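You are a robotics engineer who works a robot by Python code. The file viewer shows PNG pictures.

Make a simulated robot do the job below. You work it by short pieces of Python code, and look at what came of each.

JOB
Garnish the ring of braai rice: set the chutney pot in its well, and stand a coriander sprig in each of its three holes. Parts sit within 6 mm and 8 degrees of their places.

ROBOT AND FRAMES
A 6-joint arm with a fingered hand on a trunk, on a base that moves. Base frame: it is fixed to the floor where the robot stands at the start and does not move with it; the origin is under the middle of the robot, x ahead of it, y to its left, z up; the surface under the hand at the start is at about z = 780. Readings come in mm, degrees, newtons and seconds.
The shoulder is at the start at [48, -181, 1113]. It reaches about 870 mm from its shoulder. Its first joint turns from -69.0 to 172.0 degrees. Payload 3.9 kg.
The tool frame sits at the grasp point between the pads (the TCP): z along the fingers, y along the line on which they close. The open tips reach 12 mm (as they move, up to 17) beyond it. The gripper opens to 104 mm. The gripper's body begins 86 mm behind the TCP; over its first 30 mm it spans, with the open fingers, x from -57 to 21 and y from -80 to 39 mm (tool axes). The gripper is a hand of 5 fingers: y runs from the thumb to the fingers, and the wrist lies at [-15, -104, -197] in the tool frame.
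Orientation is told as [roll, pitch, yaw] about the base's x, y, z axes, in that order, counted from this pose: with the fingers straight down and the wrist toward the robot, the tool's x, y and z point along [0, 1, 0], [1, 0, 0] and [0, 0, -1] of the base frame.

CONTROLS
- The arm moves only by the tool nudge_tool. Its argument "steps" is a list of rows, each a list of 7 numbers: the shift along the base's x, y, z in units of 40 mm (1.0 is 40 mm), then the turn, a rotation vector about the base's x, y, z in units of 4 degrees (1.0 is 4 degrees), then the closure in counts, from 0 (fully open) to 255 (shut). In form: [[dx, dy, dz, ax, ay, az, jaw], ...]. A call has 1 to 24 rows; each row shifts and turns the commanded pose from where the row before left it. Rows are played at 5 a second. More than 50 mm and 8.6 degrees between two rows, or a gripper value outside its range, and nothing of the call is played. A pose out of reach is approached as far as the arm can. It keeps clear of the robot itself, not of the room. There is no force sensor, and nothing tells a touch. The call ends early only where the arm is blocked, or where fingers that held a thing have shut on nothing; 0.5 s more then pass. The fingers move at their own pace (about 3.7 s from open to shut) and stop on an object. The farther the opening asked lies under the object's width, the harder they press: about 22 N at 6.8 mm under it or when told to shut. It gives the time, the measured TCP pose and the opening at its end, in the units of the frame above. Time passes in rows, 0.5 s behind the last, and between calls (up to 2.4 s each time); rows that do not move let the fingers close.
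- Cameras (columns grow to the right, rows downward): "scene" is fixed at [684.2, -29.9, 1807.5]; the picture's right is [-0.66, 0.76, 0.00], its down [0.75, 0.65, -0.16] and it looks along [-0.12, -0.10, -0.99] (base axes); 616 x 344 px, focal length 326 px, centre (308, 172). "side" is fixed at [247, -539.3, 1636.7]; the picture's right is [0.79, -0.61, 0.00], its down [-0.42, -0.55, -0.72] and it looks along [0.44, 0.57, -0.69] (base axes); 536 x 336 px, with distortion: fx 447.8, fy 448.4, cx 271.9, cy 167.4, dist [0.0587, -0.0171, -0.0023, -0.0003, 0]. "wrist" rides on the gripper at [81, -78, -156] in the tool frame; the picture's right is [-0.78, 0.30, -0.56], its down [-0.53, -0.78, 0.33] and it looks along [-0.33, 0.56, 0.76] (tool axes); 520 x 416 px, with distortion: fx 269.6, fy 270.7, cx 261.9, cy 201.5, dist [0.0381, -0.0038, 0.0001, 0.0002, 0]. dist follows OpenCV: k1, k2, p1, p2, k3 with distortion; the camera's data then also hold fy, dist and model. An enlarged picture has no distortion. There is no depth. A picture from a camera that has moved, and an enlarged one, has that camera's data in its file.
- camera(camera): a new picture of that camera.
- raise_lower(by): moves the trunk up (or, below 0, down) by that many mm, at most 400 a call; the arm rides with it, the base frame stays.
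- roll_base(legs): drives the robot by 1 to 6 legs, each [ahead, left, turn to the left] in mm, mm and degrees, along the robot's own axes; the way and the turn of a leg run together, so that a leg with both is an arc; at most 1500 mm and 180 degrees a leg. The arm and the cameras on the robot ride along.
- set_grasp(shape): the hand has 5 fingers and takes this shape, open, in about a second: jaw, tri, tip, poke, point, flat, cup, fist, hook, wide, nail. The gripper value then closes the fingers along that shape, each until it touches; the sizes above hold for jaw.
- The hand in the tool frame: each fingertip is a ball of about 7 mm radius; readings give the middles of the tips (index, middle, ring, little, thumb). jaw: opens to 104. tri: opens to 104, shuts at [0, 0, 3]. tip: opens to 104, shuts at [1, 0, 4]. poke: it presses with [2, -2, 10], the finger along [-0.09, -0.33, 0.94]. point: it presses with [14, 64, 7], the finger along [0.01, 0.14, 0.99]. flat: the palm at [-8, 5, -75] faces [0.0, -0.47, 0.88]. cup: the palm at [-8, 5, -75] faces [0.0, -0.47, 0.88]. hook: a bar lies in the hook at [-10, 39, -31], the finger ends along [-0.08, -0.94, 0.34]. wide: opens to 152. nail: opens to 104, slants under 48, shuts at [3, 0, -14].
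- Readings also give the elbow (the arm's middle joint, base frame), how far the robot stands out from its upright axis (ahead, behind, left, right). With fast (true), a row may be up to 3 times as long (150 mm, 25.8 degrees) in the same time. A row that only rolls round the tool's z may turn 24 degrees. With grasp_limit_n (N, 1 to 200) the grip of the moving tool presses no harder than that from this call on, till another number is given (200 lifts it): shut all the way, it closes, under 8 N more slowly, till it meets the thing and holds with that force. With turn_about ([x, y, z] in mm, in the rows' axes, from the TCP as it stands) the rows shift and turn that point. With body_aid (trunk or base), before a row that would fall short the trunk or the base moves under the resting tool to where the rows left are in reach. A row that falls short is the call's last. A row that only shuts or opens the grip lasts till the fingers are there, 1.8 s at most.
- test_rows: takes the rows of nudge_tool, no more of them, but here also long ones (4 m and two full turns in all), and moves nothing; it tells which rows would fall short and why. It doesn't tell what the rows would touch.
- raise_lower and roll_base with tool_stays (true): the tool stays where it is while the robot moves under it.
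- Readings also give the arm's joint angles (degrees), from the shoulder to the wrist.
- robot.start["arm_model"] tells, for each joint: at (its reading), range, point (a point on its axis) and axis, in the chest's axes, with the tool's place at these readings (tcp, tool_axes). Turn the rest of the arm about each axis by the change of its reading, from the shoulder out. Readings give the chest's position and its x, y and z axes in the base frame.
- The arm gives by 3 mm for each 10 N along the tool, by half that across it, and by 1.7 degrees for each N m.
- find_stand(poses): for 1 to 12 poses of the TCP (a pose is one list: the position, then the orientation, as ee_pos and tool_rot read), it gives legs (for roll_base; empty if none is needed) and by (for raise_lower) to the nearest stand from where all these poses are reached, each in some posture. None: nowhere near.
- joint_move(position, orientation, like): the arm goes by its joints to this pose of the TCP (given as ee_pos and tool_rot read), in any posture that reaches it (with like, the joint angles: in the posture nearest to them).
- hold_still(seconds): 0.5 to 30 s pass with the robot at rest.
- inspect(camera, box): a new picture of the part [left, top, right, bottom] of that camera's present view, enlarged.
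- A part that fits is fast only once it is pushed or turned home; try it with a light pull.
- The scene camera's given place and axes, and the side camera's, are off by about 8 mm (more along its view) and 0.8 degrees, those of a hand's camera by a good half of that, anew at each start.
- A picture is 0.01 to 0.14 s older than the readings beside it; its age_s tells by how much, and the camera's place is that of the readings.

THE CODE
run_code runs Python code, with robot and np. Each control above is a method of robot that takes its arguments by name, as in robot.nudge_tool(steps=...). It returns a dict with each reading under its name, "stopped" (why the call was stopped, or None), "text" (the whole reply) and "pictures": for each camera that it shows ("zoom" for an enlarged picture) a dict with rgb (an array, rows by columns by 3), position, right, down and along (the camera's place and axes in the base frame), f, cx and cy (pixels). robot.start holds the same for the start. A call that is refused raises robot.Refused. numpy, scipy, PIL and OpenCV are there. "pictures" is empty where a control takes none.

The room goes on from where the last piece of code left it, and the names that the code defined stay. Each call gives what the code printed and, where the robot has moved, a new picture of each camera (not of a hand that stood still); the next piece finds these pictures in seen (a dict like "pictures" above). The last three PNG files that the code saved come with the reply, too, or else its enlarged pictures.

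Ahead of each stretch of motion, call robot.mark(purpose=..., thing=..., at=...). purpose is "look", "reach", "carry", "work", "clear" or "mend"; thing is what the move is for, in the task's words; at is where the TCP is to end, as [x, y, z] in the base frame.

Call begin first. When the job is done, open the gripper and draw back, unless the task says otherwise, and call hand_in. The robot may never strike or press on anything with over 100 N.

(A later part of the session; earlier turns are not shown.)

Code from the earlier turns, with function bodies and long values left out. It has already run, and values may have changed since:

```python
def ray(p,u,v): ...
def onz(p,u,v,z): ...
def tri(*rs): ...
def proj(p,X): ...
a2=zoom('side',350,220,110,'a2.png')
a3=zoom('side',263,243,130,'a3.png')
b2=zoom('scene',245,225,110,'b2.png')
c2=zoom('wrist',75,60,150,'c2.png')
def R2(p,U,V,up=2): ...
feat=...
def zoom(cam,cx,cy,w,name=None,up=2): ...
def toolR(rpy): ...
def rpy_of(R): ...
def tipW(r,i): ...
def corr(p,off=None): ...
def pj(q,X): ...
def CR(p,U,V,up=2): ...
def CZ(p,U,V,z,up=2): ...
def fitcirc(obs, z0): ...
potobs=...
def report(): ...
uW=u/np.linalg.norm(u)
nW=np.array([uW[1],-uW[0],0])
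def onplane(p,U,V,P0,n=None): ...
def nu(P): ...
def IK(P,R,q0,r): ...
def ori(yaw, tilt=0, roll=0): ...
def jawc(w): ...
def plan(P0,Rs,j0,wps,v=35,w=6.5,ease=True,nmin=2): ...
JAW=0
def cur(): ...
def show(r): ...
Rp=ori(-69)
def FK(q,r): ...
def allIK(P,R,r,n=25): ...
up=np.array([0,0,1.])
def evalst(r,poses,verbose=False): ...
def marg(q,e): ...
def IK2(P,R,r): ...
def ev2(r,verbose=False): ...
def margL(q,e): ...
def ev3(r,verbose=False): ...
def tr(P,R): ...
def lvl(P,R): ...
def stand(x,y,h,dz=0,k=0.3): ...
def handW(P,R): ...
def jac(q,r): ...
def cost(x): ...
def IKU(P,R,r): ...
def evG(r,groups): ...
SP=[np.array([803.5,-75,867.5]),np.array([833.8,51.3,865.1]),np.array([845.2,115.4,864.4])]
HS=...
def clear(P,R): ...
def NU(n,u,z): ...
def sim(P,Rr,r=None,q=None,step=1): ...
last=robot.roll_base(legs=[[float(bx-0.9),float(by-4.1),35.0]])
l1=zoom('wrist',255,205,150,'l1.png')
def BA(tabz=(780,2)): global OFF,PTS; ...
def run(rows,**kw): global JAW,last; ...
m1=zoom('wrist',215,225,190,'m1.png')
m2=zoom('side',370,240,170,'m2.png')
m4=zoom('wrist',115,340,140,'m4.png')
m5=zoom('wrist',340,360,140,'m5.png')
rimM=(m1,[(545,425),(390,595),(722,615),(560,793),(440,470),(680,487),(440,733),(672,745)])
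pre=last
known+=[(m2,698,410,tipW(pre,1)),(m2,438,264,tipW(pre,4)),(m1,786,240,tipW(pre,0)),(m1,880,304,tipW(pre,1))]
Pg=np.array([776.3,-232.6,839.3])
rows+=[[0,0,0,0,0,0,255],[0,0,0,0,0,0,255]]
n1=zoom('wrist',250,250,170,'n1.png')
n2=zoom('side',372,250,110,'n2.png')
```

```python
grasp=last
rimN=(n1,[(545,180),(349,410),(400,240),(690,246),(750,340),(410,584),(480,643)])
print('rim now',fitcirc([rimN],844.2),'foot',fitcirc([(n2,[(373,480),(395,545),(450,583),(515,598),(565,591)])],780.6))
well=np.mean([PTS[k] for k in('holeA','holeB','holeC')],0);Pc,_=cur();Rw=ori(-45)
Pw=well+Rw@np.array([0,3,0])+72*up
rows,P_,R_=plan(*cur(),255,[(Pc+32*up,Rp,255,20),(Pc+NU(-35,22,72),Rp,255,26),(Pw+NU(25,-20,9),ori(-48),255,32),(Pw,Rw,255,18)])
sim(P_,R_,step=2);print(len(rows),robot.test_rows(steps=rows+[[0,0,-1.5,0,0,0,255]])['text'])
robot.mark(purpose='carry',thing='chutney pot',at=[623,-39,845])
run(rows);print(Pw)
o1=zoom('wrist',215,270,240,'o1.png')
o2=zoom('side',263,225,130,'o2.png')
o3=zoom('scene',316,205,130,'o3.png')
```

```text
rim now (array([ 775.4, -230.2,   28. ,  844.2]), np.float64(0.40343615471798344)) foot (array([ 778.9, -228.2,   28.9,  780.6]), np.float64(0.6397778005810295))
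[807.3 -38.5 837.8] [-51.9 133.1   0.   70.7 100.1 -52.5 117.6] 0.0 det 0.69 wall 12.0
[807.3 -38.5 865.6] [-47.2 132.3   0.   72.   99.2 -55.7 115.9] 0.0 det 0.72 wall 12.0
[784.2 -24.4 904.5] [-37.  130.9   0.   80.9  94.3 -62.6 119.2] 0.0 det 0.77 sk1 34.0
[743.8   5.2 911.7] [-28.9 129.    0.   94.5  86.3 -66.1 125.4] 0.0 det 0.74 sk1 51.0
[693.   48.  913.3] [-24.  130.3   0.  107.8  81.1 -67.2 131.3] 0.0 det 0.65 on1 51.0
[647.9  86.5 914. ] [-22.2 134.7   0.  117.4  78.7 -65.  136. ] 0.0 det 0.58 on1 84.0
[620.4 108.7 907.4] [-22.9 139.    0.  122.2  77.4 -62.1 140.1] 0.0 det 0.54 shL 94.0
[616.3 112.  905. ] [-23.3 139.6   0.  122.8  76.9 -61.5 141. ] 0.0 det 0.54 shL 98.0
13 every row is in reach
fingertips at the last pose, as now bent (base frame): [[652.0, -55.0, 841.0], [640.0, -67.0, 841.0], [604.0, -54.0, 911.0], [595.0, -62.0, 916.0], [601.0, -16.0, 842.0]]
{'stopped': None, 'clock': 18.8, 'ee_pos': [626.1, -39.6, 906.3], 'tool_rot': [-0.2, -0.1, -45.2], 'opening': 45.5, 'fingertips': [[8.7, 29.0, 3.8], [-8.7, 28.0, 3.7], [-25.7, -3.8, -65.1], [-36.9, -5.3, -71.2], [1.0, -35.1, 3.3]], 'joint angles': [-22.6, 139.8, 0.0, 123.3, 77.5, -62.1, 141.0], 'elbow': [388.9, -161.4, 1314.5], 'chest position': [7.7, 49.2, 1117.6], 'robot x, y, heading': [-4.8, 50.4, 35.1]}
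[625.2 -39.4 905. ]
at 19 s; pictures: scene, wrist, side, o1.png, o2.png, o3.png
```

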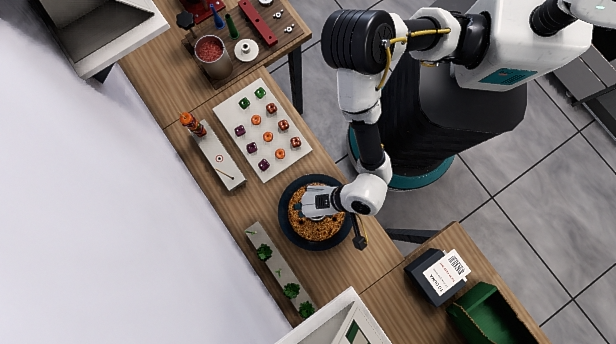

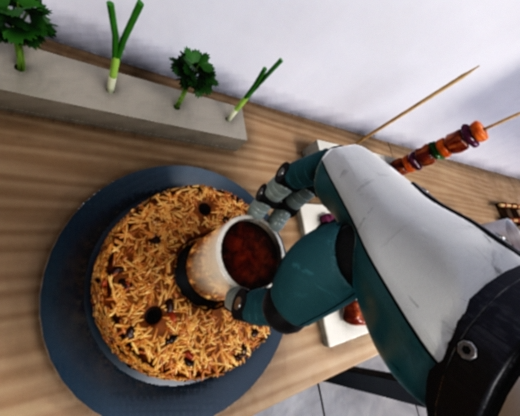

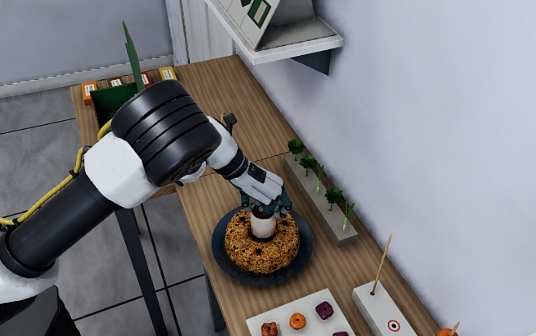

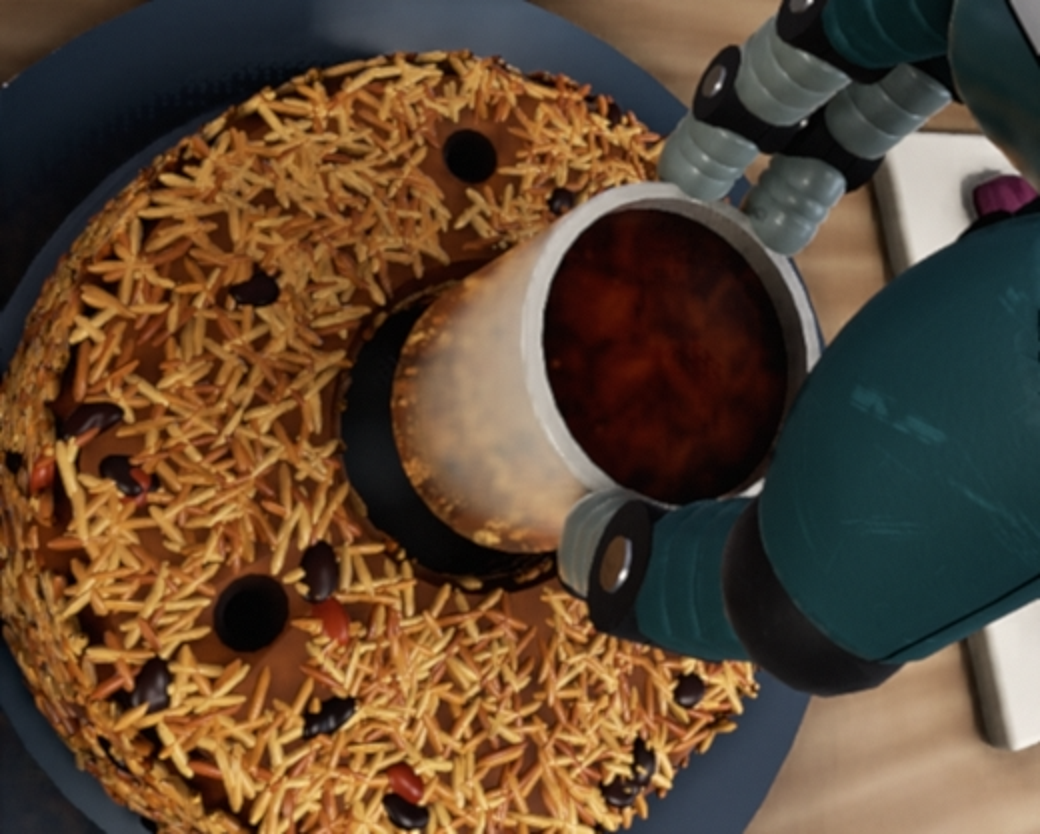

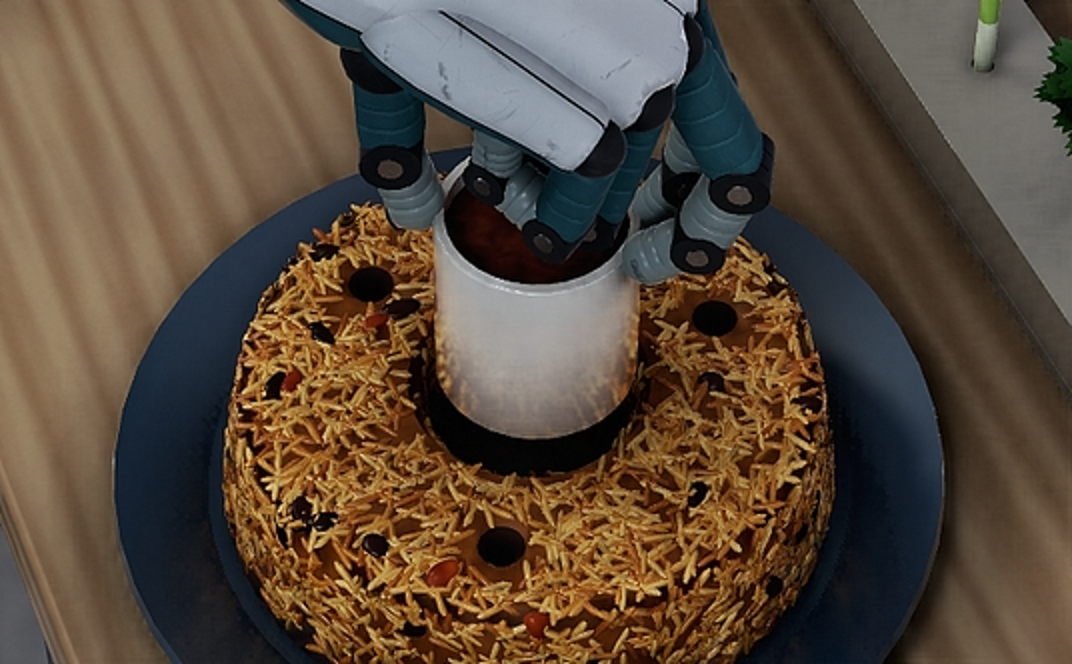

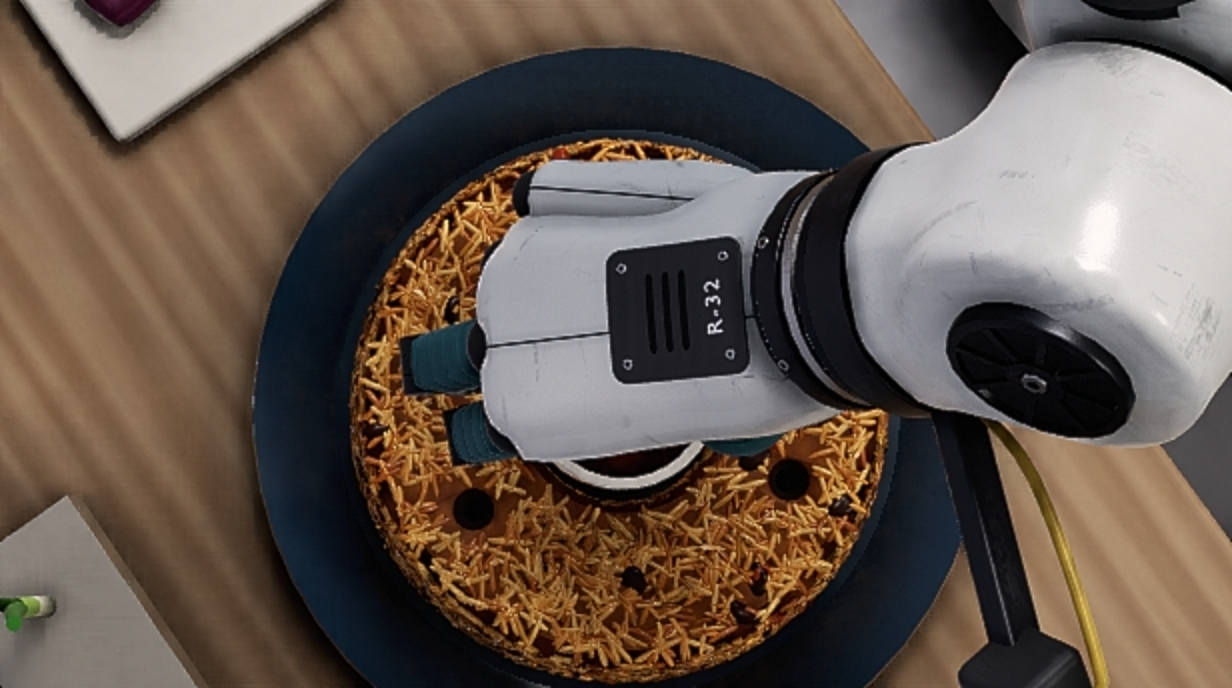

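```python
feat['holeB'].append((o1,470,155.5));feat['holeC'].append((o1,252,613));feat['bean'].append((o1,689,690))
BA();report()
footobs=[(o1,[(391,405),(403,345),(440,295),(400,460),(440,520),(490,547),(535,552)]),(o2,[(437,375),(455,410),(490,431),(535,439),(580,432),(620,405)])]
rimobs=[(o1,[(650,182),(521,335),(560,220),(545,435),(590,490),(770,238),(812,305)]),(o2,[(433,220),(460,267),(535,295),(600,277),(455,165)]),(o3,[(560,468),(628,491),(690,468)])]
F=fitcirc(footobs,845);Rm=fitcirc(rimobs,908);print(F,Rm)
p1_=zoom('wrist',195,80,100,'p1.png')
p2_=zoom('wrist',60,45,150,'p2.png')
```

```text
cost 61.9 outliers ['skewtip']
{'scene': array([ 3.18, -6.14,  3.6 ,  0.51,  0.35, -0.07]), 'side': array([  6.8 ,   3.15, -14.04,   0.17,   0.15,  -0.95]), 'wrist': array([ 5.14,  0.11, -1.88, -0.44, -0.5 ,  0.29])}
table 779.9456689716045 rack 810.5270332062005 ring 833.630793685367
pot rim (array([ 775.9, -232.8,   28. ,  844.3]), np.float64(0.8967287700046249))
pot foot (array([ 777.5, -231.5,   27.8,  780.9]), np.float64(0.3737051102160187))
holes [[583.2 -78.4 833.6]
 [677.5 -50.7 833.6]
 [605.9  17.2 833.8]] centre [622.2 -37.3 833.7] [56.7 56.9 56.9]
well bottom (array([621.6, -36.9,  30.4, 787.9]), np.float64(0.18221170895659))
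ring outer (array([623. , -37. ,  86.1, 809.9]), np.float64(0.18816704748826396))
plate (array([621.9, -38. , 118.2, 798.8]), np.float64(0.49396486799250283))
hole dia 12.303473753299775
s1 [805.2 -69.7 810.5]
s2 [835.9  56.2 810.5]
s3 [850.9 119.  810.5]
crowns (array([804.8, -73.7, 867.4]), [0.3, 0.3]) (array([834.9,  53.3, 865.1]), [0.0, 0.0]) (array([846.2, 117.7, 864.4]), [0.1, 0.1])
wall [[ 811.5 -338.7  779.9]
 [ 867.3 -116.5  779.9]
 [ 923.4  116.1  779.9]
 [ 947.   218.8  779.9]
 [ 808.4 -343.2  779.9]]
(array([622.4, -39.9,  28.2, 845.8]), np.float64(0.7114959841597788)) (array([623.9, -38.8,  28. , 905.2]), np.float64(1.413473514501426))
at 19 s; pictures: p1.png, p2.png
```

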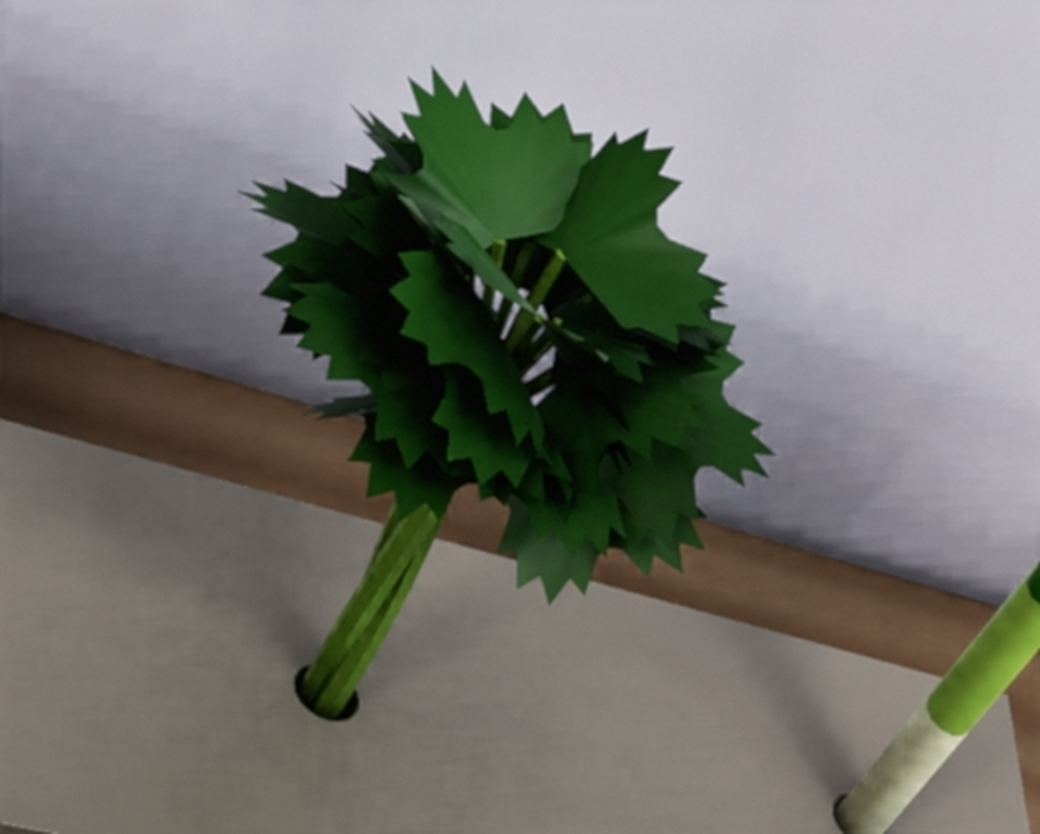

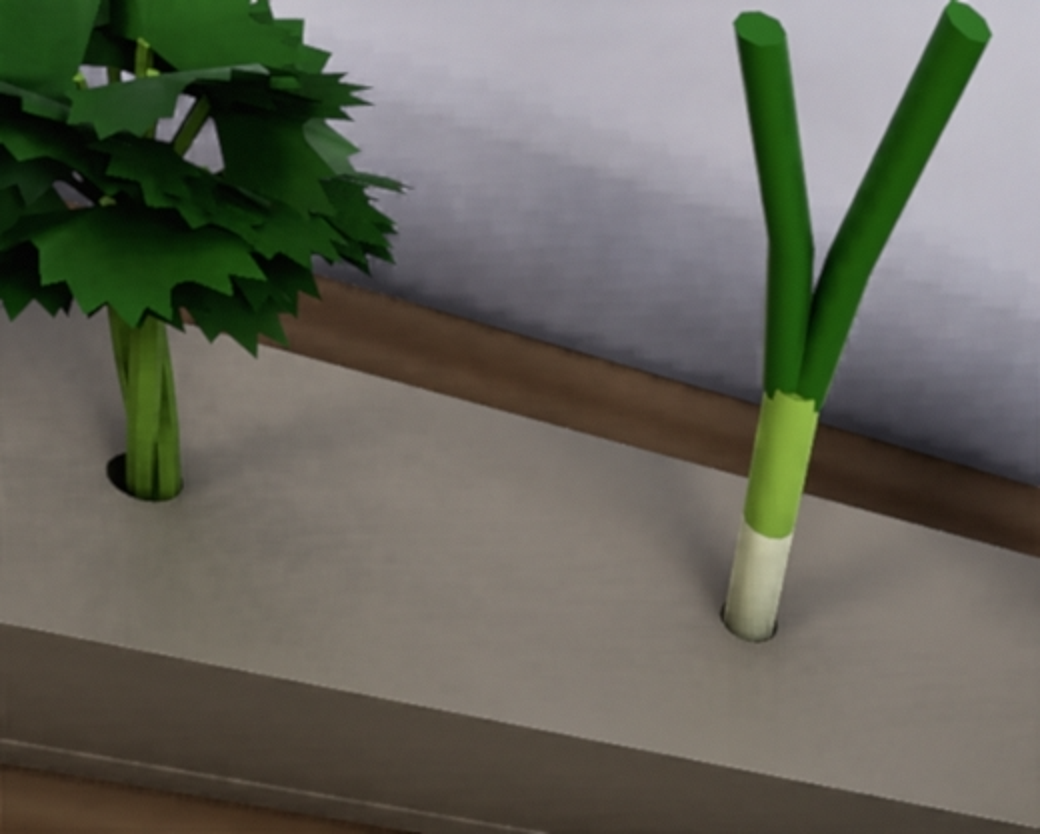

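```python
well=np.mean([PTS[k] for k in('holeA','holeB','holeC')],0)
o_,d_=CR(a3,530,238);hd=d_*[1,1,0];hd/=np.linalg.norm(hd);zf=onplane(a3,530,238,well+30.6*hd)[2];print('floor',zf)
zf=float(np.clip(zf,785,790))
Pc,Rc=cur();dz=zf-844.5-1
rows,P_,R_=plan(Pc,Rc,255,[(Pc+[-.6,2,-7],Rc,255,10),(Pc+[-.8,2,dz],Rc,255,14)])
run(rows)
q1_=zoom('wrist',215,270,240,'q1.png')
q2_=zoom('side',263,225,130,'q2.png')
```

```text
floor 792.7792653153525
{'stopped': None, 'clock': 20.4, 'ee_pos': [625.7, -39.1, 856.4], 'tool_rot': [0.1, -0.4, -45.2], 'opening': 46.2, 'fingertips': [[8.5, 27.7, 3.9], [-8.7, 28.0, 3.7], [-25.7, -3.8, -65.1], [-36.9, -5.3, -71.2], [0.3, -35.0, 3.8]], 'joint angles': [-31.5, 139.7, 0.0, 121.8, 70.5, -59.0, 148.4], 'elbow': [410.2, -145.1, 1286.8], 'chest position': [5.9, 49.7, 1117.9], 'robot x, y, heading': [-4.9, 50.4, 35.1]}
at 20 s; pictures: scene, wrist, side, q1.png, q2.png
```

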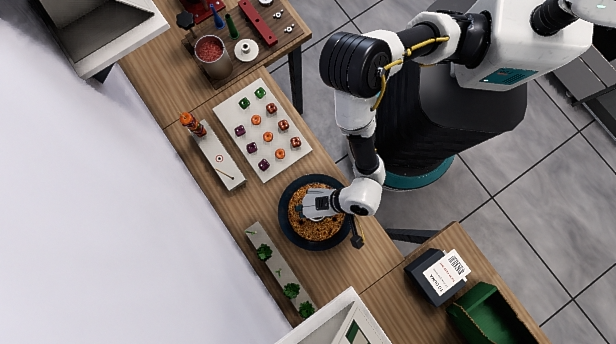

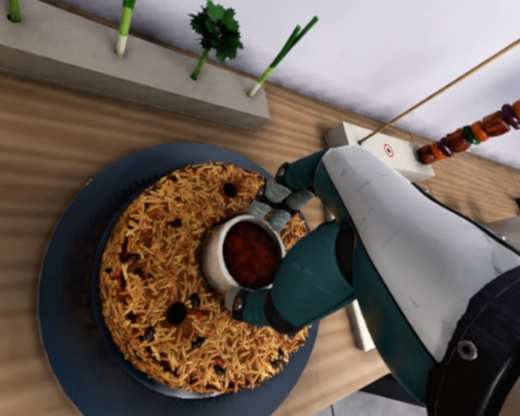

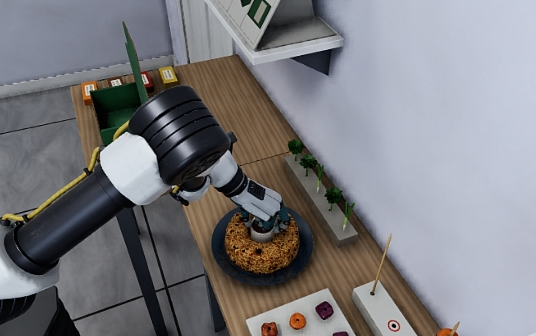

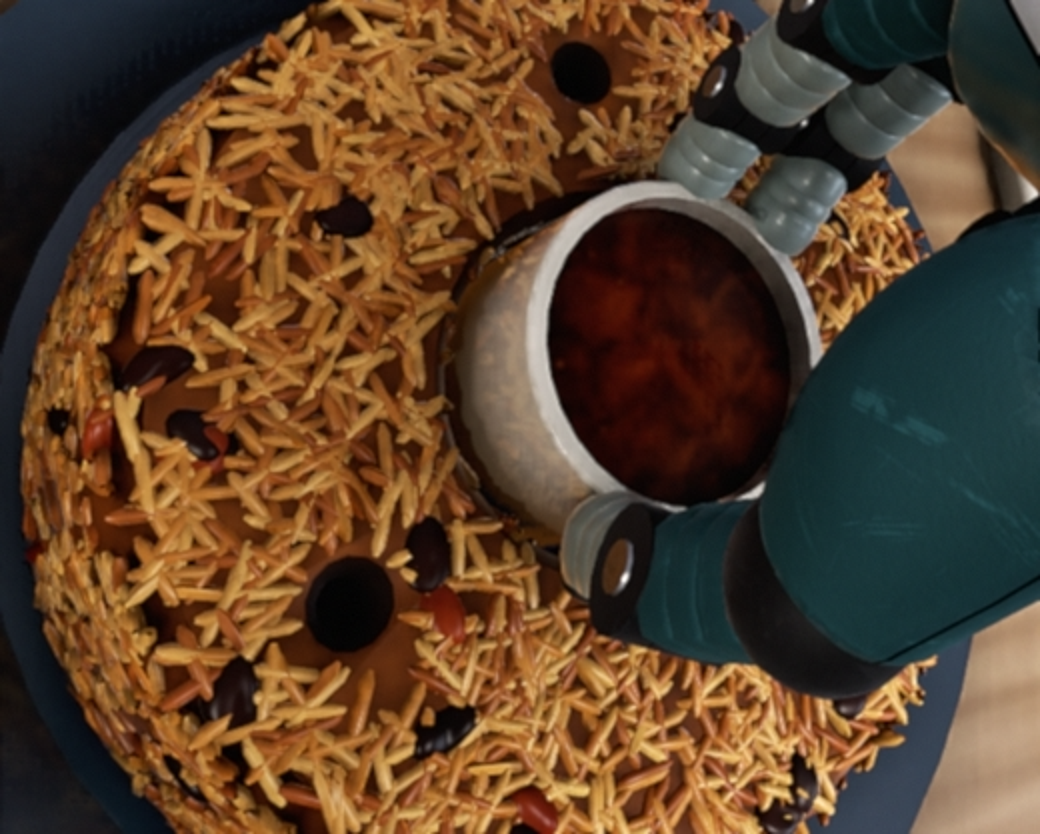

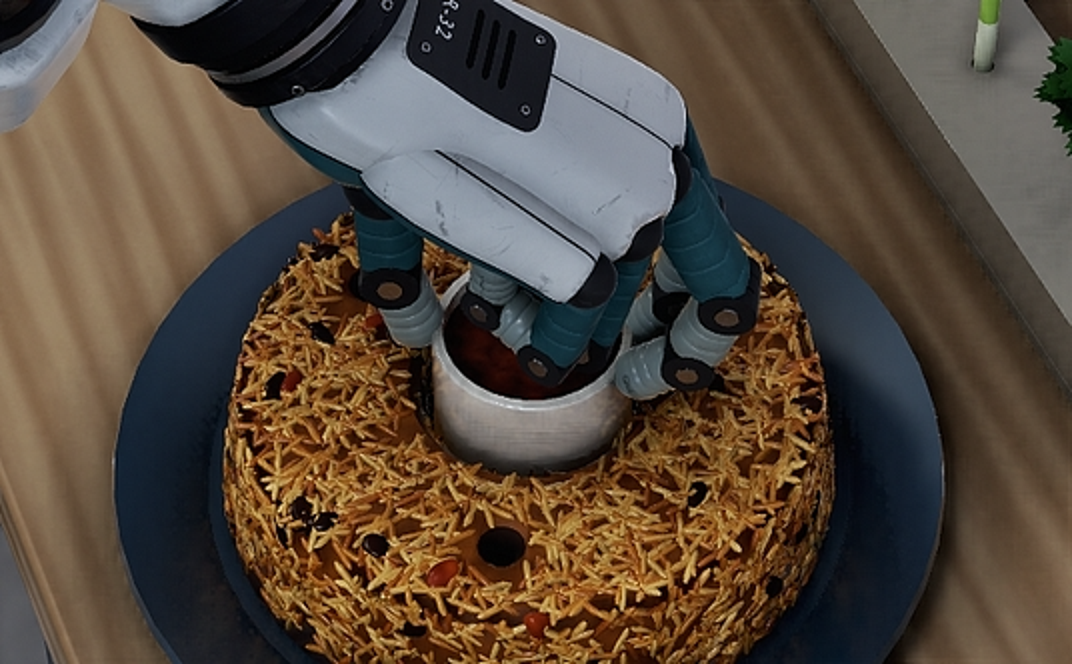

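```python
feat['holeB'].append((q1_,581,72.5));feat['holeC'].append((q1_,350,604.5))
feat['r1'].append((p1_,326,693));feat['r2'].append((p2_,145,477));feat['onion2'].append((p2_,749,620));feat['rackc2'].append((p1_,1009,696));feat['on2tipA'].append((p2_,968,20));feat['on2tipB'].append((p2_,760,28))
BA();report()
t1=zoom('wrist',215,45,110,'t1.png')
def axis_from(obs):
    Ns=[];ds=[]
    for p,a,b in obs:
        o,d1=CR(p,*a);_,d2=CR(p,*b);n=np.cross(d1,d2);n/=np.linalg.norm(n);Ns.append(n);ds.append(n@o)
    Ns=np.array(Ns);ds=np.array(ds)
    return lambda z: np.r_[np.linalg.lstsq(Ns[:,:2],ds-Ns[:,2]*z,rcond=None)[0],z]
ax1=axis_from([(a2,(350,235),(362,180)),(p1_,(328,695),(417,515)),(l1,(870,556),(892,500))])
for z in (811,840,867): print(ax1(z))
print(tri(CR(a2,381,93),CR(b2,838,640),CR(p1_,510,340)))
for a in [(417,515),(470,430),(510,340),(555,255),(600,150)]: print(a,onplane(p1_,*a,ax1(860)))
for y in (-50,-14,10,25): print(y,IKU(SP[0],ori(y),last),IKU(SP[0]+60*up,ori(y),last),clear(SP[0],ori(y)))
HO=[PTS[k] for k in('holeA','holeB','holeC')]
for i in range(3):
  for y in (-70,-50,-30,-10,10): print('hole',i,y,IKU(HO[i]+55*up,ori(y),last),IKU(HO[i]+100*up,ori(y),last)[0])
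```

```text
cost 83.1 outliers ['holeC', 'skewtip']
{'scene': array([ 2.34, -5.5 ,  3.65,  0.55,  0.4 , -0.08]), 'side': array([  8.13,   2.47, -13.42,   0.13,   0.08,  -0.93]), 'wrist': array([ 5.33, -0.05, -2.19, -0.46, -0.52,  0.28])}
table 779.9042244168127 rack 810.3619076499525 ring 833.1205841749857
pot rim (array([ 775.8, -232.8,   28. ,  844.4]), np.float64(0.9740423371302889))
pot foot (array([ 777.3, -231.4,   27.8,  780.9]), np.float64(0.3728157003976591))
holes [[583.1 -78.4 833.1]
 [677.9 -50.5 833. ]
 [606.4  17.6 833. ]] centre [622.5 -37.1 833. ] [57. 57. 57.]
well bottom (array([621.4, -36.9,  30.4, 787.9]), np.float64(0.18216907602963417))
ring outer (array([622.9, -37. ,  86.1, 809.9]), np.float64(0.18834660529367397))
plate (array([621.8, -38. , 118.2, 798.9]), np.float64(0.5310084061184597))
hole dia 12.309543561222808
s1 [805.  -69.7 810.4]
s2 [835.6  56.1 810.4]
s3 [850.5 118.9 810.4]
crowns (array([804.7, -73.7, 867.2]), [0.2, 0.2]) (array([834.8,  53.3, 864.7]), [0.0, 0.0]) (array([846.1, 117.7, 864. ]), [0.0, 0.0])
wall [[ 811.2 -338.6  779.9]
 [ 867.1 -116.5  779.9]
 [ 923.2  116.   779.9]
 [ 946.2  218.4  779.9]
 [ 808.2 -343.   779.9]]
[805.1 -70.8 811. ]
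[806.2 -71.5 840. ]
[807.2 -72.1 867. ]
(array([805.8, -72.6, 864.6]), [0.8, 1.4, 1.1])
(417, 515) [806.8 -72.1 837.2]
(470, 430) [806.4 -72.6 850.9]
(510, 340) [806.7 -72.2 863.4]
(555, 255) [806.7 -72.2 874.8]
(600, 150) [807.1 -71.7 887.3]
-50 (-23.3, array([-51.4, 147. ,   0. ,  74.7, 102.4, -44.3, 112.9])) (-23.7, array([-44.2, 147. ,   0. ,  75.4, 105.4, -49.3, 107.1])) {'wall': 10.0, 'shR': 487.0, 'shL': 87.0, 'sk1': 173.0, 'sk2': 334.0, 'on1': -3.0, 'on2': 27.0}
-14 (10.3, array([-45.3, 136.7,   0. ,  81.7,  81.4, -26.3,  93.4])) (9.5, array([-37.3, 137.5,   0. ,  82.5,  91.2, -31.4,  82.3])) {'wall': -2.0, 'shR': 443.0, 'shL': 120.0, 'sk1': 174.0, 'sk2': 333.0, 'on1': 1.0, 'on2': 46.0}
10 (2.7, array([-43.9, 133.6,   0. ,  79.6,  99.1, -12.7,  53.2])) (10.1, array([-35.8, 135. ,   0. ,  79.4, 113. , -20.1,  39.1])) {'wall': -1.0, 'shR': 403.0, 'shL': 142.0, 'sk1': 138.0, 'sk2': 292.0, 'on1': 7.0, 'on2': 35.0}
25 (-19.0, array([-46. , 138.2,   0. ,  67.8, 164. , -17.5, -18.7])) (2.4, array([-40. , 138.2,   0. ,  65.5, 161.6, -25.6, -17.5])) {'wall': 5.0, 'shR': 382.0, 'shL': 163.0, 'sk1': 114.0, 'sk2': 269.0, 'on1': 15.0, 'on2': 24.0}
hole 0 -70 (8.0, array([-24.3, 139. ,   0. , 124.6,  89.2, -69.3, 157.8])) 6.8
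hole 0 -50 (13.0, array([-18.1, 122. ,   0. , 131. ,  67.7, -77.8, 144.3])) 12.5
hole 0 -30 (9.9, array([ -8. ,  95.5,   0. , 134.1,  48.2, -89.7, 115.6])) 7.3
hole 0 -10 (-28.8, array([  3.9,  71.7,   0. , 132.6,  36.3, -96.6,  80.6])) -30.8
hole 0 10 (-55.2, array([  3.8,  75.4,   0. , 129.7,  42.9, -84. ,  64. ])) -56.8
hole 1 -70 (-29.9, array([-34.8, 147. ,   0. , 103.9,  99. , -59. , 144.2])) -31.8
hole 1 -50 (3.9, array([-32.5, 143.1,   0. , 108.8,  83.9, -55.7, 136.8])) 3.0
hole 1 -30 (16.5, array([-27.1, 130.5,   0. , 113.8,  64.7, -54.7, 124.9])) 15.6
hole 1 -10 (28.7, array([-21.2, 117.1,   0. , 115.3,  53.3, -51.4, 104.2])) 27.7
hole 1 10 (20.7, array([-14.4, 105.5,   0. , 114.3,  53.5, -45.8,  75.9])) 20.7
hole 2 -70 (-70.8, array([-27.1, 147. ,   0. , 122.5,  91.1, -57.1, 159.9])) -74.3
hole 2 -50 (-40.5, array([-27.3, 147. ,   0. , 125.1,  78.3, -55.3, 152.7])) -44.3
hole 2 -30 (1.3, array([-27.2, 145.7,   0. , 126.5,  67.1, -52.8, 143.1])) -11.2
hole 2 -10 (15.2, array([-23.3, 130. ,   0. , 128.8,  50.6, -53.8, 125.1])) 14.1
hole 2 10 (15.6, array([-18.4, 115. ,   0. , 128.4,  44.1, -49.9,  99. ])) 14.2
at 20 s; pictures: t1.png
```

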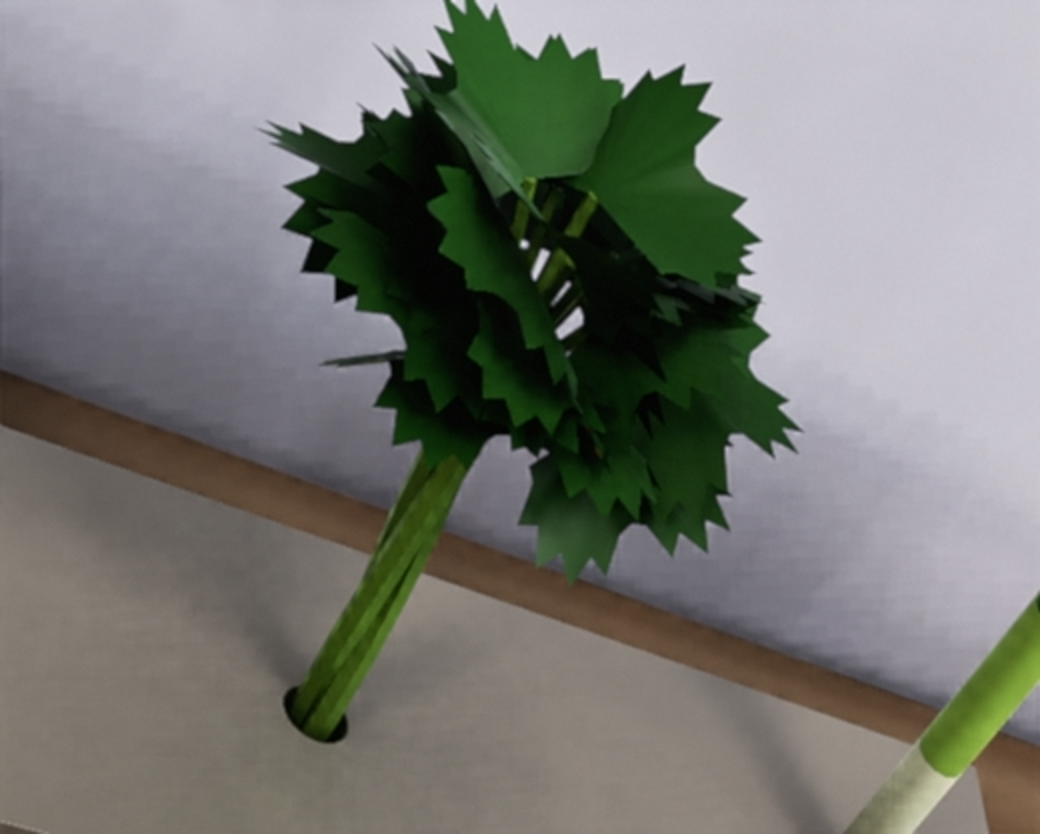

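```python
Pc,Rc=cur()
def toolpt(p,U,V,x):
    o,d=CR(p,U,V);o=Rc.T@(o-Pc);d=Rc.T@d;return o+d*(x-o[0])/d[0]
for nm,a,x in [('littlePIP',(537,365),-50),('littleDIP',(480,313),-46),('littleMCP',(600,280),-55),('ringPIP',(597,355),-36),('midPIP',(727,318),-19),('midDIP',(687,376),-17),('thIP',(389,290),-8)]:
    print(nm,toolpt(q2_,*a,x))
HSo=HS.copy()
HS=np.array([[9,37,4,7.5],[-9,37,4,7.5],[0,-39,3,8],[9,42,-12,9],[-10,47,-7,9],[8,40,-35,10],[-11,49,-33,10],[-28,15,-36,9],[-26,-6,-45,9],[-43,6,-41,9],[-39,-11,-53,8],[6,18,-75,14],[-12,24,-80,14],[-30,18,-80,14],[-44,14,-78,14],[0,-41,-17,10],[2,-43,-48,14],[0,-40,-80,22],[-17,-10,-105,36],[-15,-45,-122,34],[-15,-70,-152,38],[-15,-104,-197,48],[84,-83,-163,22],[45,-78,-158,14]],float)
print([nu(PTS[k]) for k in ('on1tipA','on1tipB','on2tipA','on2tipB')])
def clear(P,R):
    W=handW(P,R);N=np.stack([W@nW,W@uW,W[:,2]],1);r=HS[:,3]
    def box(lo,hi): return float((np.linalg.norm(np.maximum(0,np.maximum(np.array(lo)-N,N-np.array(hi))),axis=1)-r).min().round())
    def rod(k): a=nu(PTS[k]);return box([a[0]-3,a[1]-3,800],[a[0]+3,a[1]+3,a[2]+1])
    return dict(wall=box([868,-2e3,0],[1e3,2e3,2e3]),shL=box([658,268,1157],[900,900,1400]),brk=box([780,312,1058],[900,330,1160]),sk1=box([760,-117,800],[769,-108,1016]),on1=min(rod('on1tipA'),rod('on1tipB')),on2=min(rod('on2tipA'),rod('on2tipB')))
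c1_=np.array([806.7,-72.2,864.])
for y in (-14,-5,5,15):
  for tl,rl in ((0,0),(-8,0),(0,8),(-6,6)): print(y,tl,rl,IKU(c1_,ori(y,tl,rl),last),IKU(c1_+60*up,ori(y,tl,rl),last)[0],clear(c1_,ori(y,tl,rl)))
```

```text
littlePIP [-50.    6.7 -46.5]
littleDIP [-46.   -8.5 -59.9]
littleMCP [-55.   23.5 -89.3]
ringPIP [-36.   20.2 -35.7]
midPIP [-19.   52.3 -35.8]
midDIP [-17.  42.  -7.]
thIP [ -8.  -40.7 -17.9]
[array([805.5,  49.9, 911.1]), array([796.2,  65.8, 901.7]), array([798. , 181.4, 911.4]), array([797.9, 199.2, 901.2])]
-14 0 0 (9.4, array([-46.6, 137.6,   0. ,  80.4,  82.7, -25.5,  93.1])) 8.6 {'wall': 9.0, 'shL': 121.0, 'brk': 103.0, 'sk1': 179.0, 'on1': 5.0, 'on2': 44.0}
-14 -8 0 (4.4, array([-49.5, 142.6,   0. ,  77.6,  89. , -30.9,  87.2])) 3.8 {'wall': 9.0, 'shL': 115.0, 'brk': 90.0, 'sk1': 189.0, 'on1': 12.0, 'on2': 35.0}
-14 0 8 (2.7, array([-51.8, 144.3,   0. ,  67.4, 125.5, -28.6,  57.4])) 2.6 {'wall': 4.0, 'shL': 112.0, 'brk': 91.0, 'sk1': 179.0, 'on1': 9.0, 'on2': 47.0}
-14 -6 6 (1.3, array([-52.4, 145.7,   0. ,  69.2, 114.8, -31.3,  65.9])) 1.0 {'wall': 5.0, 'shL': 114.0, 'brk': 81.0, 'sk1': 189.0, 'on1': 12.0, 'on2': 40.0}
-5 0 0 (10.3, array([-45.6, 135.2,   0. ,  80.6,  82. , -20.3,  84. ])) 10.7 {'wall': 7.0, 'shL': 128.0, 'brk': 121.0, 'sk1': 166.0, 'on1': 10.0, 'on2': 42.0}
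-5 -8 0 (7.7, array([-47.6, 139.3,   0. ,  79.6,  83.1, -26. ,  82.4])) 6.9 {'wall': 8.0, 'shL': 128.0, 'brk': 110.0, 'sk1': 191.0, 'on1': 16.0, 'on2': 32.0}
-5 0 8 (3.2, array([-51.7, 143.8,   0. ,  65.8, 133.7, -26.2,  41.1])) 3.4 {'wall': 3.0, 'shL': 117.0, 'brk': 105.0, 'sk1': 167.0, 'on1': 14.0, 'on2': 43.0}
-5 -6 6 (3.0, array([-50.9, 144. ,   0. ,  70.7, 115. , -26.8,  56.6])) 2.7 {'wall': 5.0, 'shL': 121.0, 'brk': 98.0, 'sk1': 188.0, 'on1': 17.0, 'on2': 35.0}
5 0 0 (4.4, array([-45.2, 134.1,   0. ,  79.6,  89.9, -14.4,  67. ])) 11.1 {'wall': 8.0, 'shL': 137.0, 'brk': 141.0, 'sk1': 149.0, 'on1': 13.0, 'on2': 39.0}
5 -8 0 (10.3, array([-46.2, 136.3,   0. ,  80.5,  80.2, -20.3,  74.1])) 9.6 {'wall': 9.0, 'shL': 138.0, 'brk': 132.0, 'sk1': 175.0, 'on1': 21.0, 'on2': 29.0}
5 0 8 (3.2, array([-52.7, 143.8,   0. ,  61.4, 149. , -26.3,  17.7])) 3.7 {'wall': 4.0, 'shL': 125.0, 'brk': 122.0, 'sk1': 155.0, 'on1': 17.0, 'on2': 38.0}
5 -6 6 (4.1, array([-50.2, 142.9,   0. ,  70.5, 121.5, -22.7,  40.8])) 3.9 {'wall': 6.0, 'shL': 127.0, 'brk': 118.0, 'sk1': 174.0, 'on1': 22.0, 'on2': 31.0}
15 0 0 (1.8, array([-47.1, 138.4,   0. ,  72.6, 137. , -12.4,  16.3])) 9.5 {'wall': 9.0, 'shL': 149.0, 'brk': 161.0, 'sk1': 132.0, 'on1': 16.0, 'on2': 32.0}
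15 -8 0 (4.4, array([-45.3, 134.4,   0. ,  80.2,  84.6, -14.4,  59.9])) 10.7 {'wall': 12.0, 'shL': 148.0, 'brk': 154.0, 'sk1': 158.0, 'on1': 22.0, 'on2': 27.0}
15 0 8 (-11.4, array([-54.2, 143.6,   0. ,  55.9, 164. , -29.4,  -5.2])) 3.7 {'wall': 6.0, 'shL': 134.0, 'brk': 140.0, 'sk1': 144.0, 'on1': 22.0, 'on2': 32.0}
15 -6 6 (3.9, array([-50.6, 143.1,   0. ,  67. , 138.8, -21.2,  15.5])) 4.3 {'wall': 8.0, 'shL': 136.0, 'brk': 138.0, 'sk1': 160.0, 'on1': 25.0, 'on2': 27.0}
at 20 s; pictures: none, as the robot has not moved
```

```python
Rs1=ori(0,-8)
Pc,Rc=cur();Pcmd=Pc+[0,0,-5]
rel=[[0,0,3.5/40,0,0,0,80],[0,0,0,0,0,0,80]]
rows,P_,R_=plan(Pcmd+3.5*up,Rc,80,[(Pc+28*up,Rc,80,22),(NU(740,121,930),ori(-12,-6),117,36),(c1_+42*up,Rs1,117,26)])
sim(P_,R_,step=2);print(len(rows),robot.test_rows(steps=rel+rows+[[0,0,-1.1,0,0,0,117]])['text'])
robot.mark(purpose='clear',thing='chutney pot',at=[626,-39,856])
run(rel)
robot.mark(purpose='reach',thing='first coriander sprig',at=[807,-72,864])
if last['opening']>62: run(rows)
print(c1_+42*up)
u1=zoom('wrist',225,255,170,'u1.png')
u2=zoom('side',335,190,130,'u2.png')
u3=zoom('scene',316,212,130,'u3.png')
```

```text
[616.8 112.4 854.9] [-32.2 138.9   0.  121.   69.8 -58.8 148. ] 0.0 det 0.57 on1 130.0
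[616.8 112.4 884.8] [-27.1 138.8   0.  122.   73.5 -60.7 143.8] 0.0 det 0.55 shL 114.0
[642.5 114.3 908.2] [-23.6 134.4   0.  118.9  69.9 -59.6 127.9] 0.0 det 0.57 shL 97.0
[696.5 118.2 924.9] [-25.  133.7   0.  108.2  71.4 -51.2 108.5] 0.0 det 0.63 on1 60.0
[747.5 121.4 929.5] [-30.  135.2   0.   96.2  77.2 -40.2  89.7] 0.0 det 0.62 on2 42.0
[791.6 123.4 911.5] [-38.8 137.5   0.   84.1  85.6 -29.1  74.2] 0.0 det 0.5 wall 17.0
[800.4 123.7 906. ] [-41.1 138.2   0.   81.2  88.7 -26.8  70.2] 0.0 det 0.46 wall 8.0
11 every row is in reach
fingertips at the last pose, as now bent (base frame): [[834.0, -63.0, 855.0], [834.0, -81.0, 857.0], [802.0, -87.0, 929.0], [800.0, -98.0, 936.0], [771.0, -72.0, 858.0]]
{'stopped': None, 'clock': 21.2, 'ee_pos': [625.8, -39.7, 852.6], 'tool_rot': [-0.2, 0.1, -45.3], 'opening': 74.2, 'fingertips': [[8.4, 41.9, 4.0], [-8.8, 41.0, 4.5], [-24.9, -6.2, -62.7], [-36.2, -6.7, -68.4], [0.0, -45.6, 3.1]], 'joint angles': [-31.5, 139.7, 0.0, 121.8, 70.7, -58.9, 148.3], 'elbow': [412.8, -147.8, 1284.3], 'chest position': [8.2, 49.1, 1117.6], 'robot x, y, heading': [-4.8, 50.4, 35.1]}
{'stopped': None, 'clock': 24.6, 'ee_pos': [805.3, -72.8, 902.8], 'tool_rot': [-8.3, 0.4, 0.4], 'opening': 55.8, 'fingertips': [[8.9, 34.7, 3.3], [-9.2, 34.7, 4.2], [-24.9, -7.4, -55.2], [-36.7, -7.6, -62.1], [-0.4, -36.4, 2.7]], 'joint angles': [-39.4, 137.7, 0.0, 83.5, 85.9, -28.1, 71.9], 'elbow': [430.8, -143.2, 1256.2], 'chest position': [8.6, 48.7, 1117.6], 'robot x, y, heading': [-4.8, 50.4, 35.1]}
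[806.7 -72.2 906. ]
at 25 s; pictures: scene, wrist, side, u1.png, u2.png, u3.png
```

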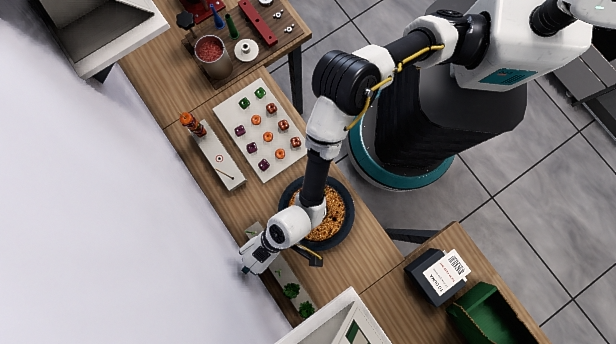

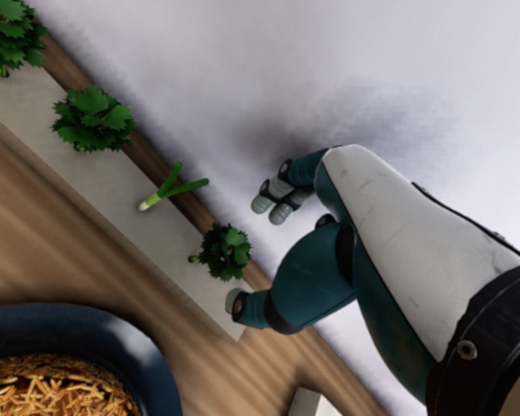

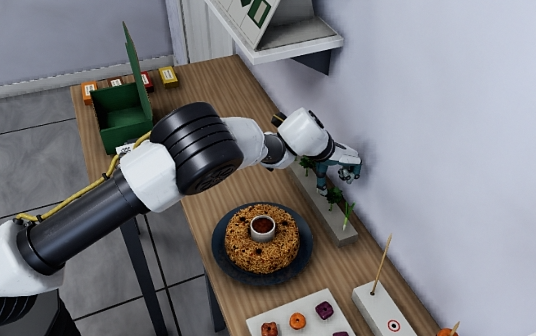

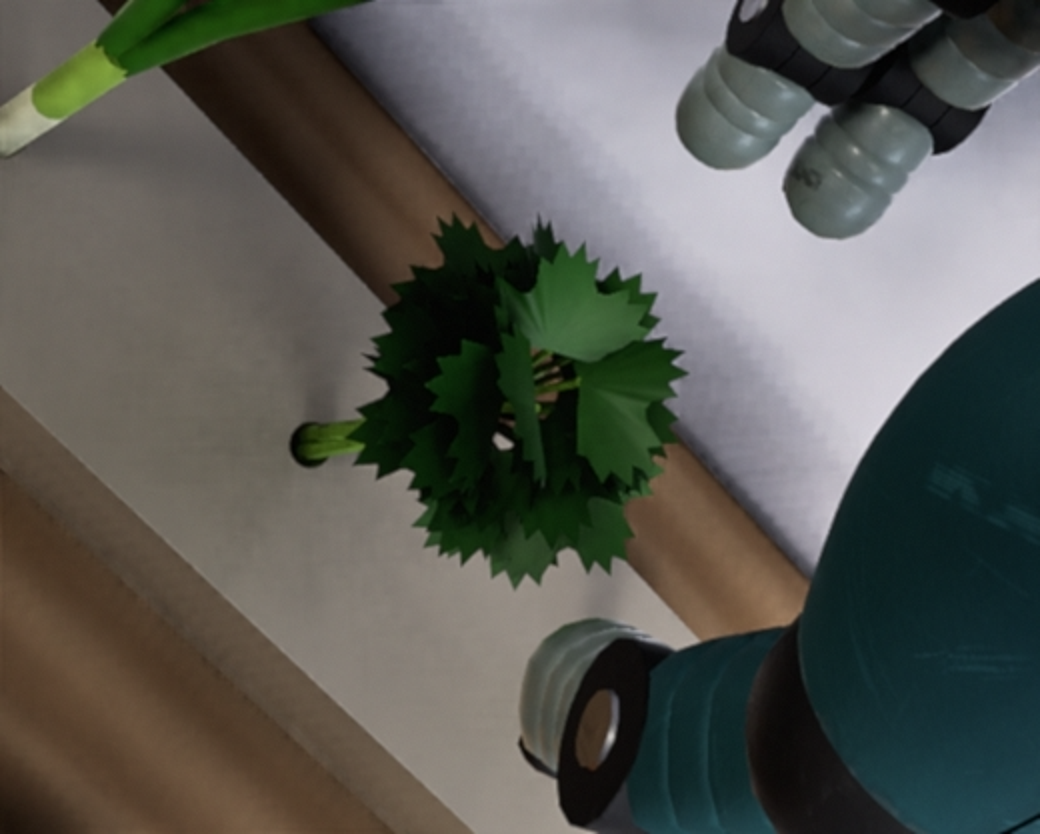

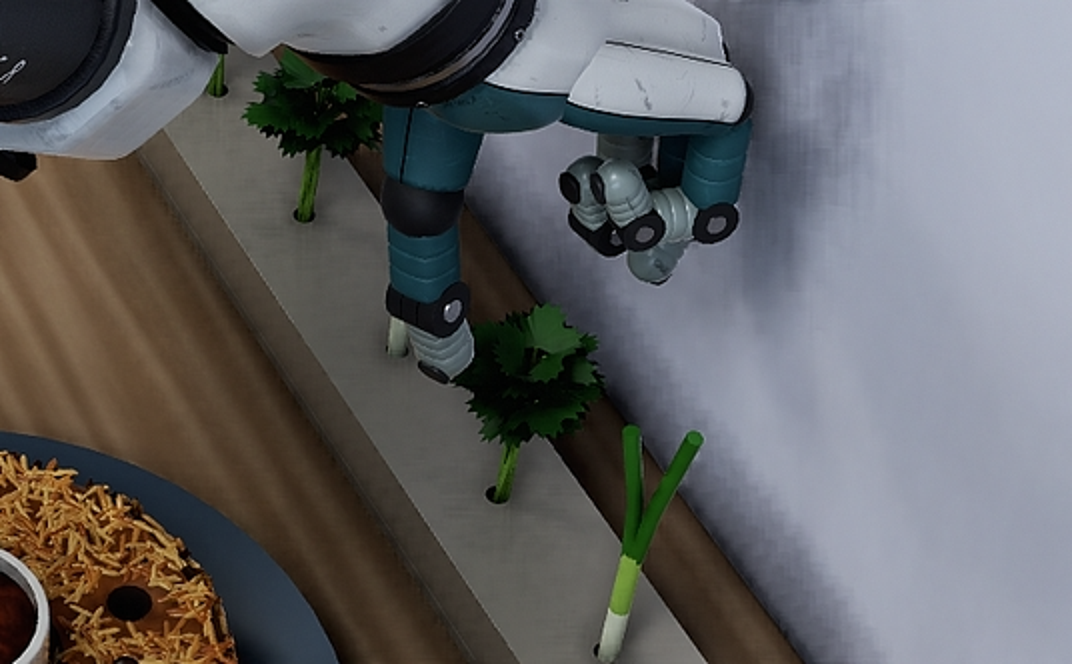

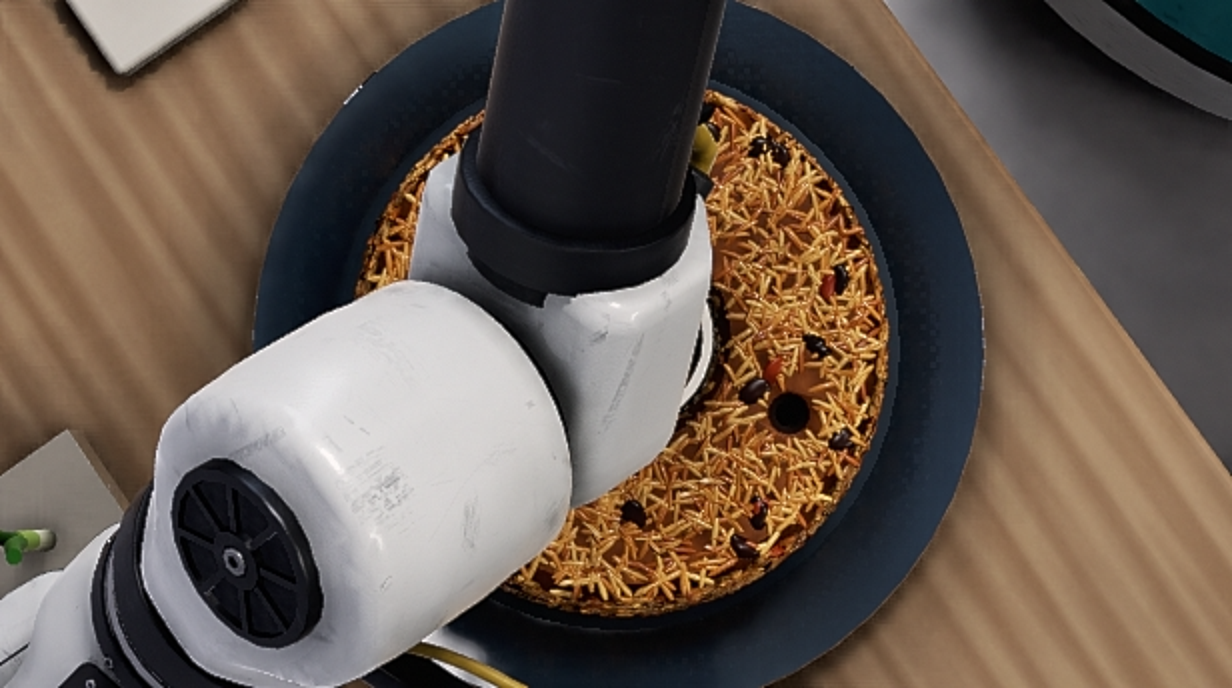

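```python
print(pj(corr(u1),np.array([PTS['r1'],c1_]))*2, tri(CR(u1,520,403),CR(p1_,510,340),CR(t1,535,290),CR(a2,381,93)))
u4=zoom('wrist',95,115,130,'u4.png')
Pg=c1_-2*up-Rs1@np.array([0,-1.5,3.3]);print(Pg)
rows,P_,R_=plan(*cur(),JAW,[(Pg,Rs1,JAW)],v=16)
rows+=[[0,0,0,0,0,0,255],[0,0,0,0,0,0,255]]
run(rows,grasp_limit_n=4)
v1=zoom('wrist',240,255,150,'v1.png')
v2=zoom('side',335,195,100,'v2.png')
```

```text
[[306.2 450. ]
 [514.6 407.2]] (array([807.5, -71.8, 863.7]), [0.9, 0.9, 1.3, 0.2])
[808.2 -71.7 865.3]
{'stopped': None, 'clock': 27.8, 'ee_pos': [809.2, -71.0, 867.6], 'tool_rot': [-8.1, 0.1, -0.3], 'opening': 41.2, 'fingertips': [[9.1, 26.3, 3.8], [-8.7, 27.8, 4.0], [-24.4, -5.5, -61.5], [-36.4, -6.6, -67.4], [0.7, -28.8, 3.0]], 'joint angles': [-44.9, 137.7, 0.0, 81.9, 79.9, -24.7, 79.7], 'elbow': [445.1, -137.2, 1235.6], 'chest position': [8.6, 48.9, 1117.6], 'robot x, y, heading': [-4.9, 50.4, 35.1]}
at 28 s; pictures: scene, wrist, side, u4.png, v1.png, v2.png
```

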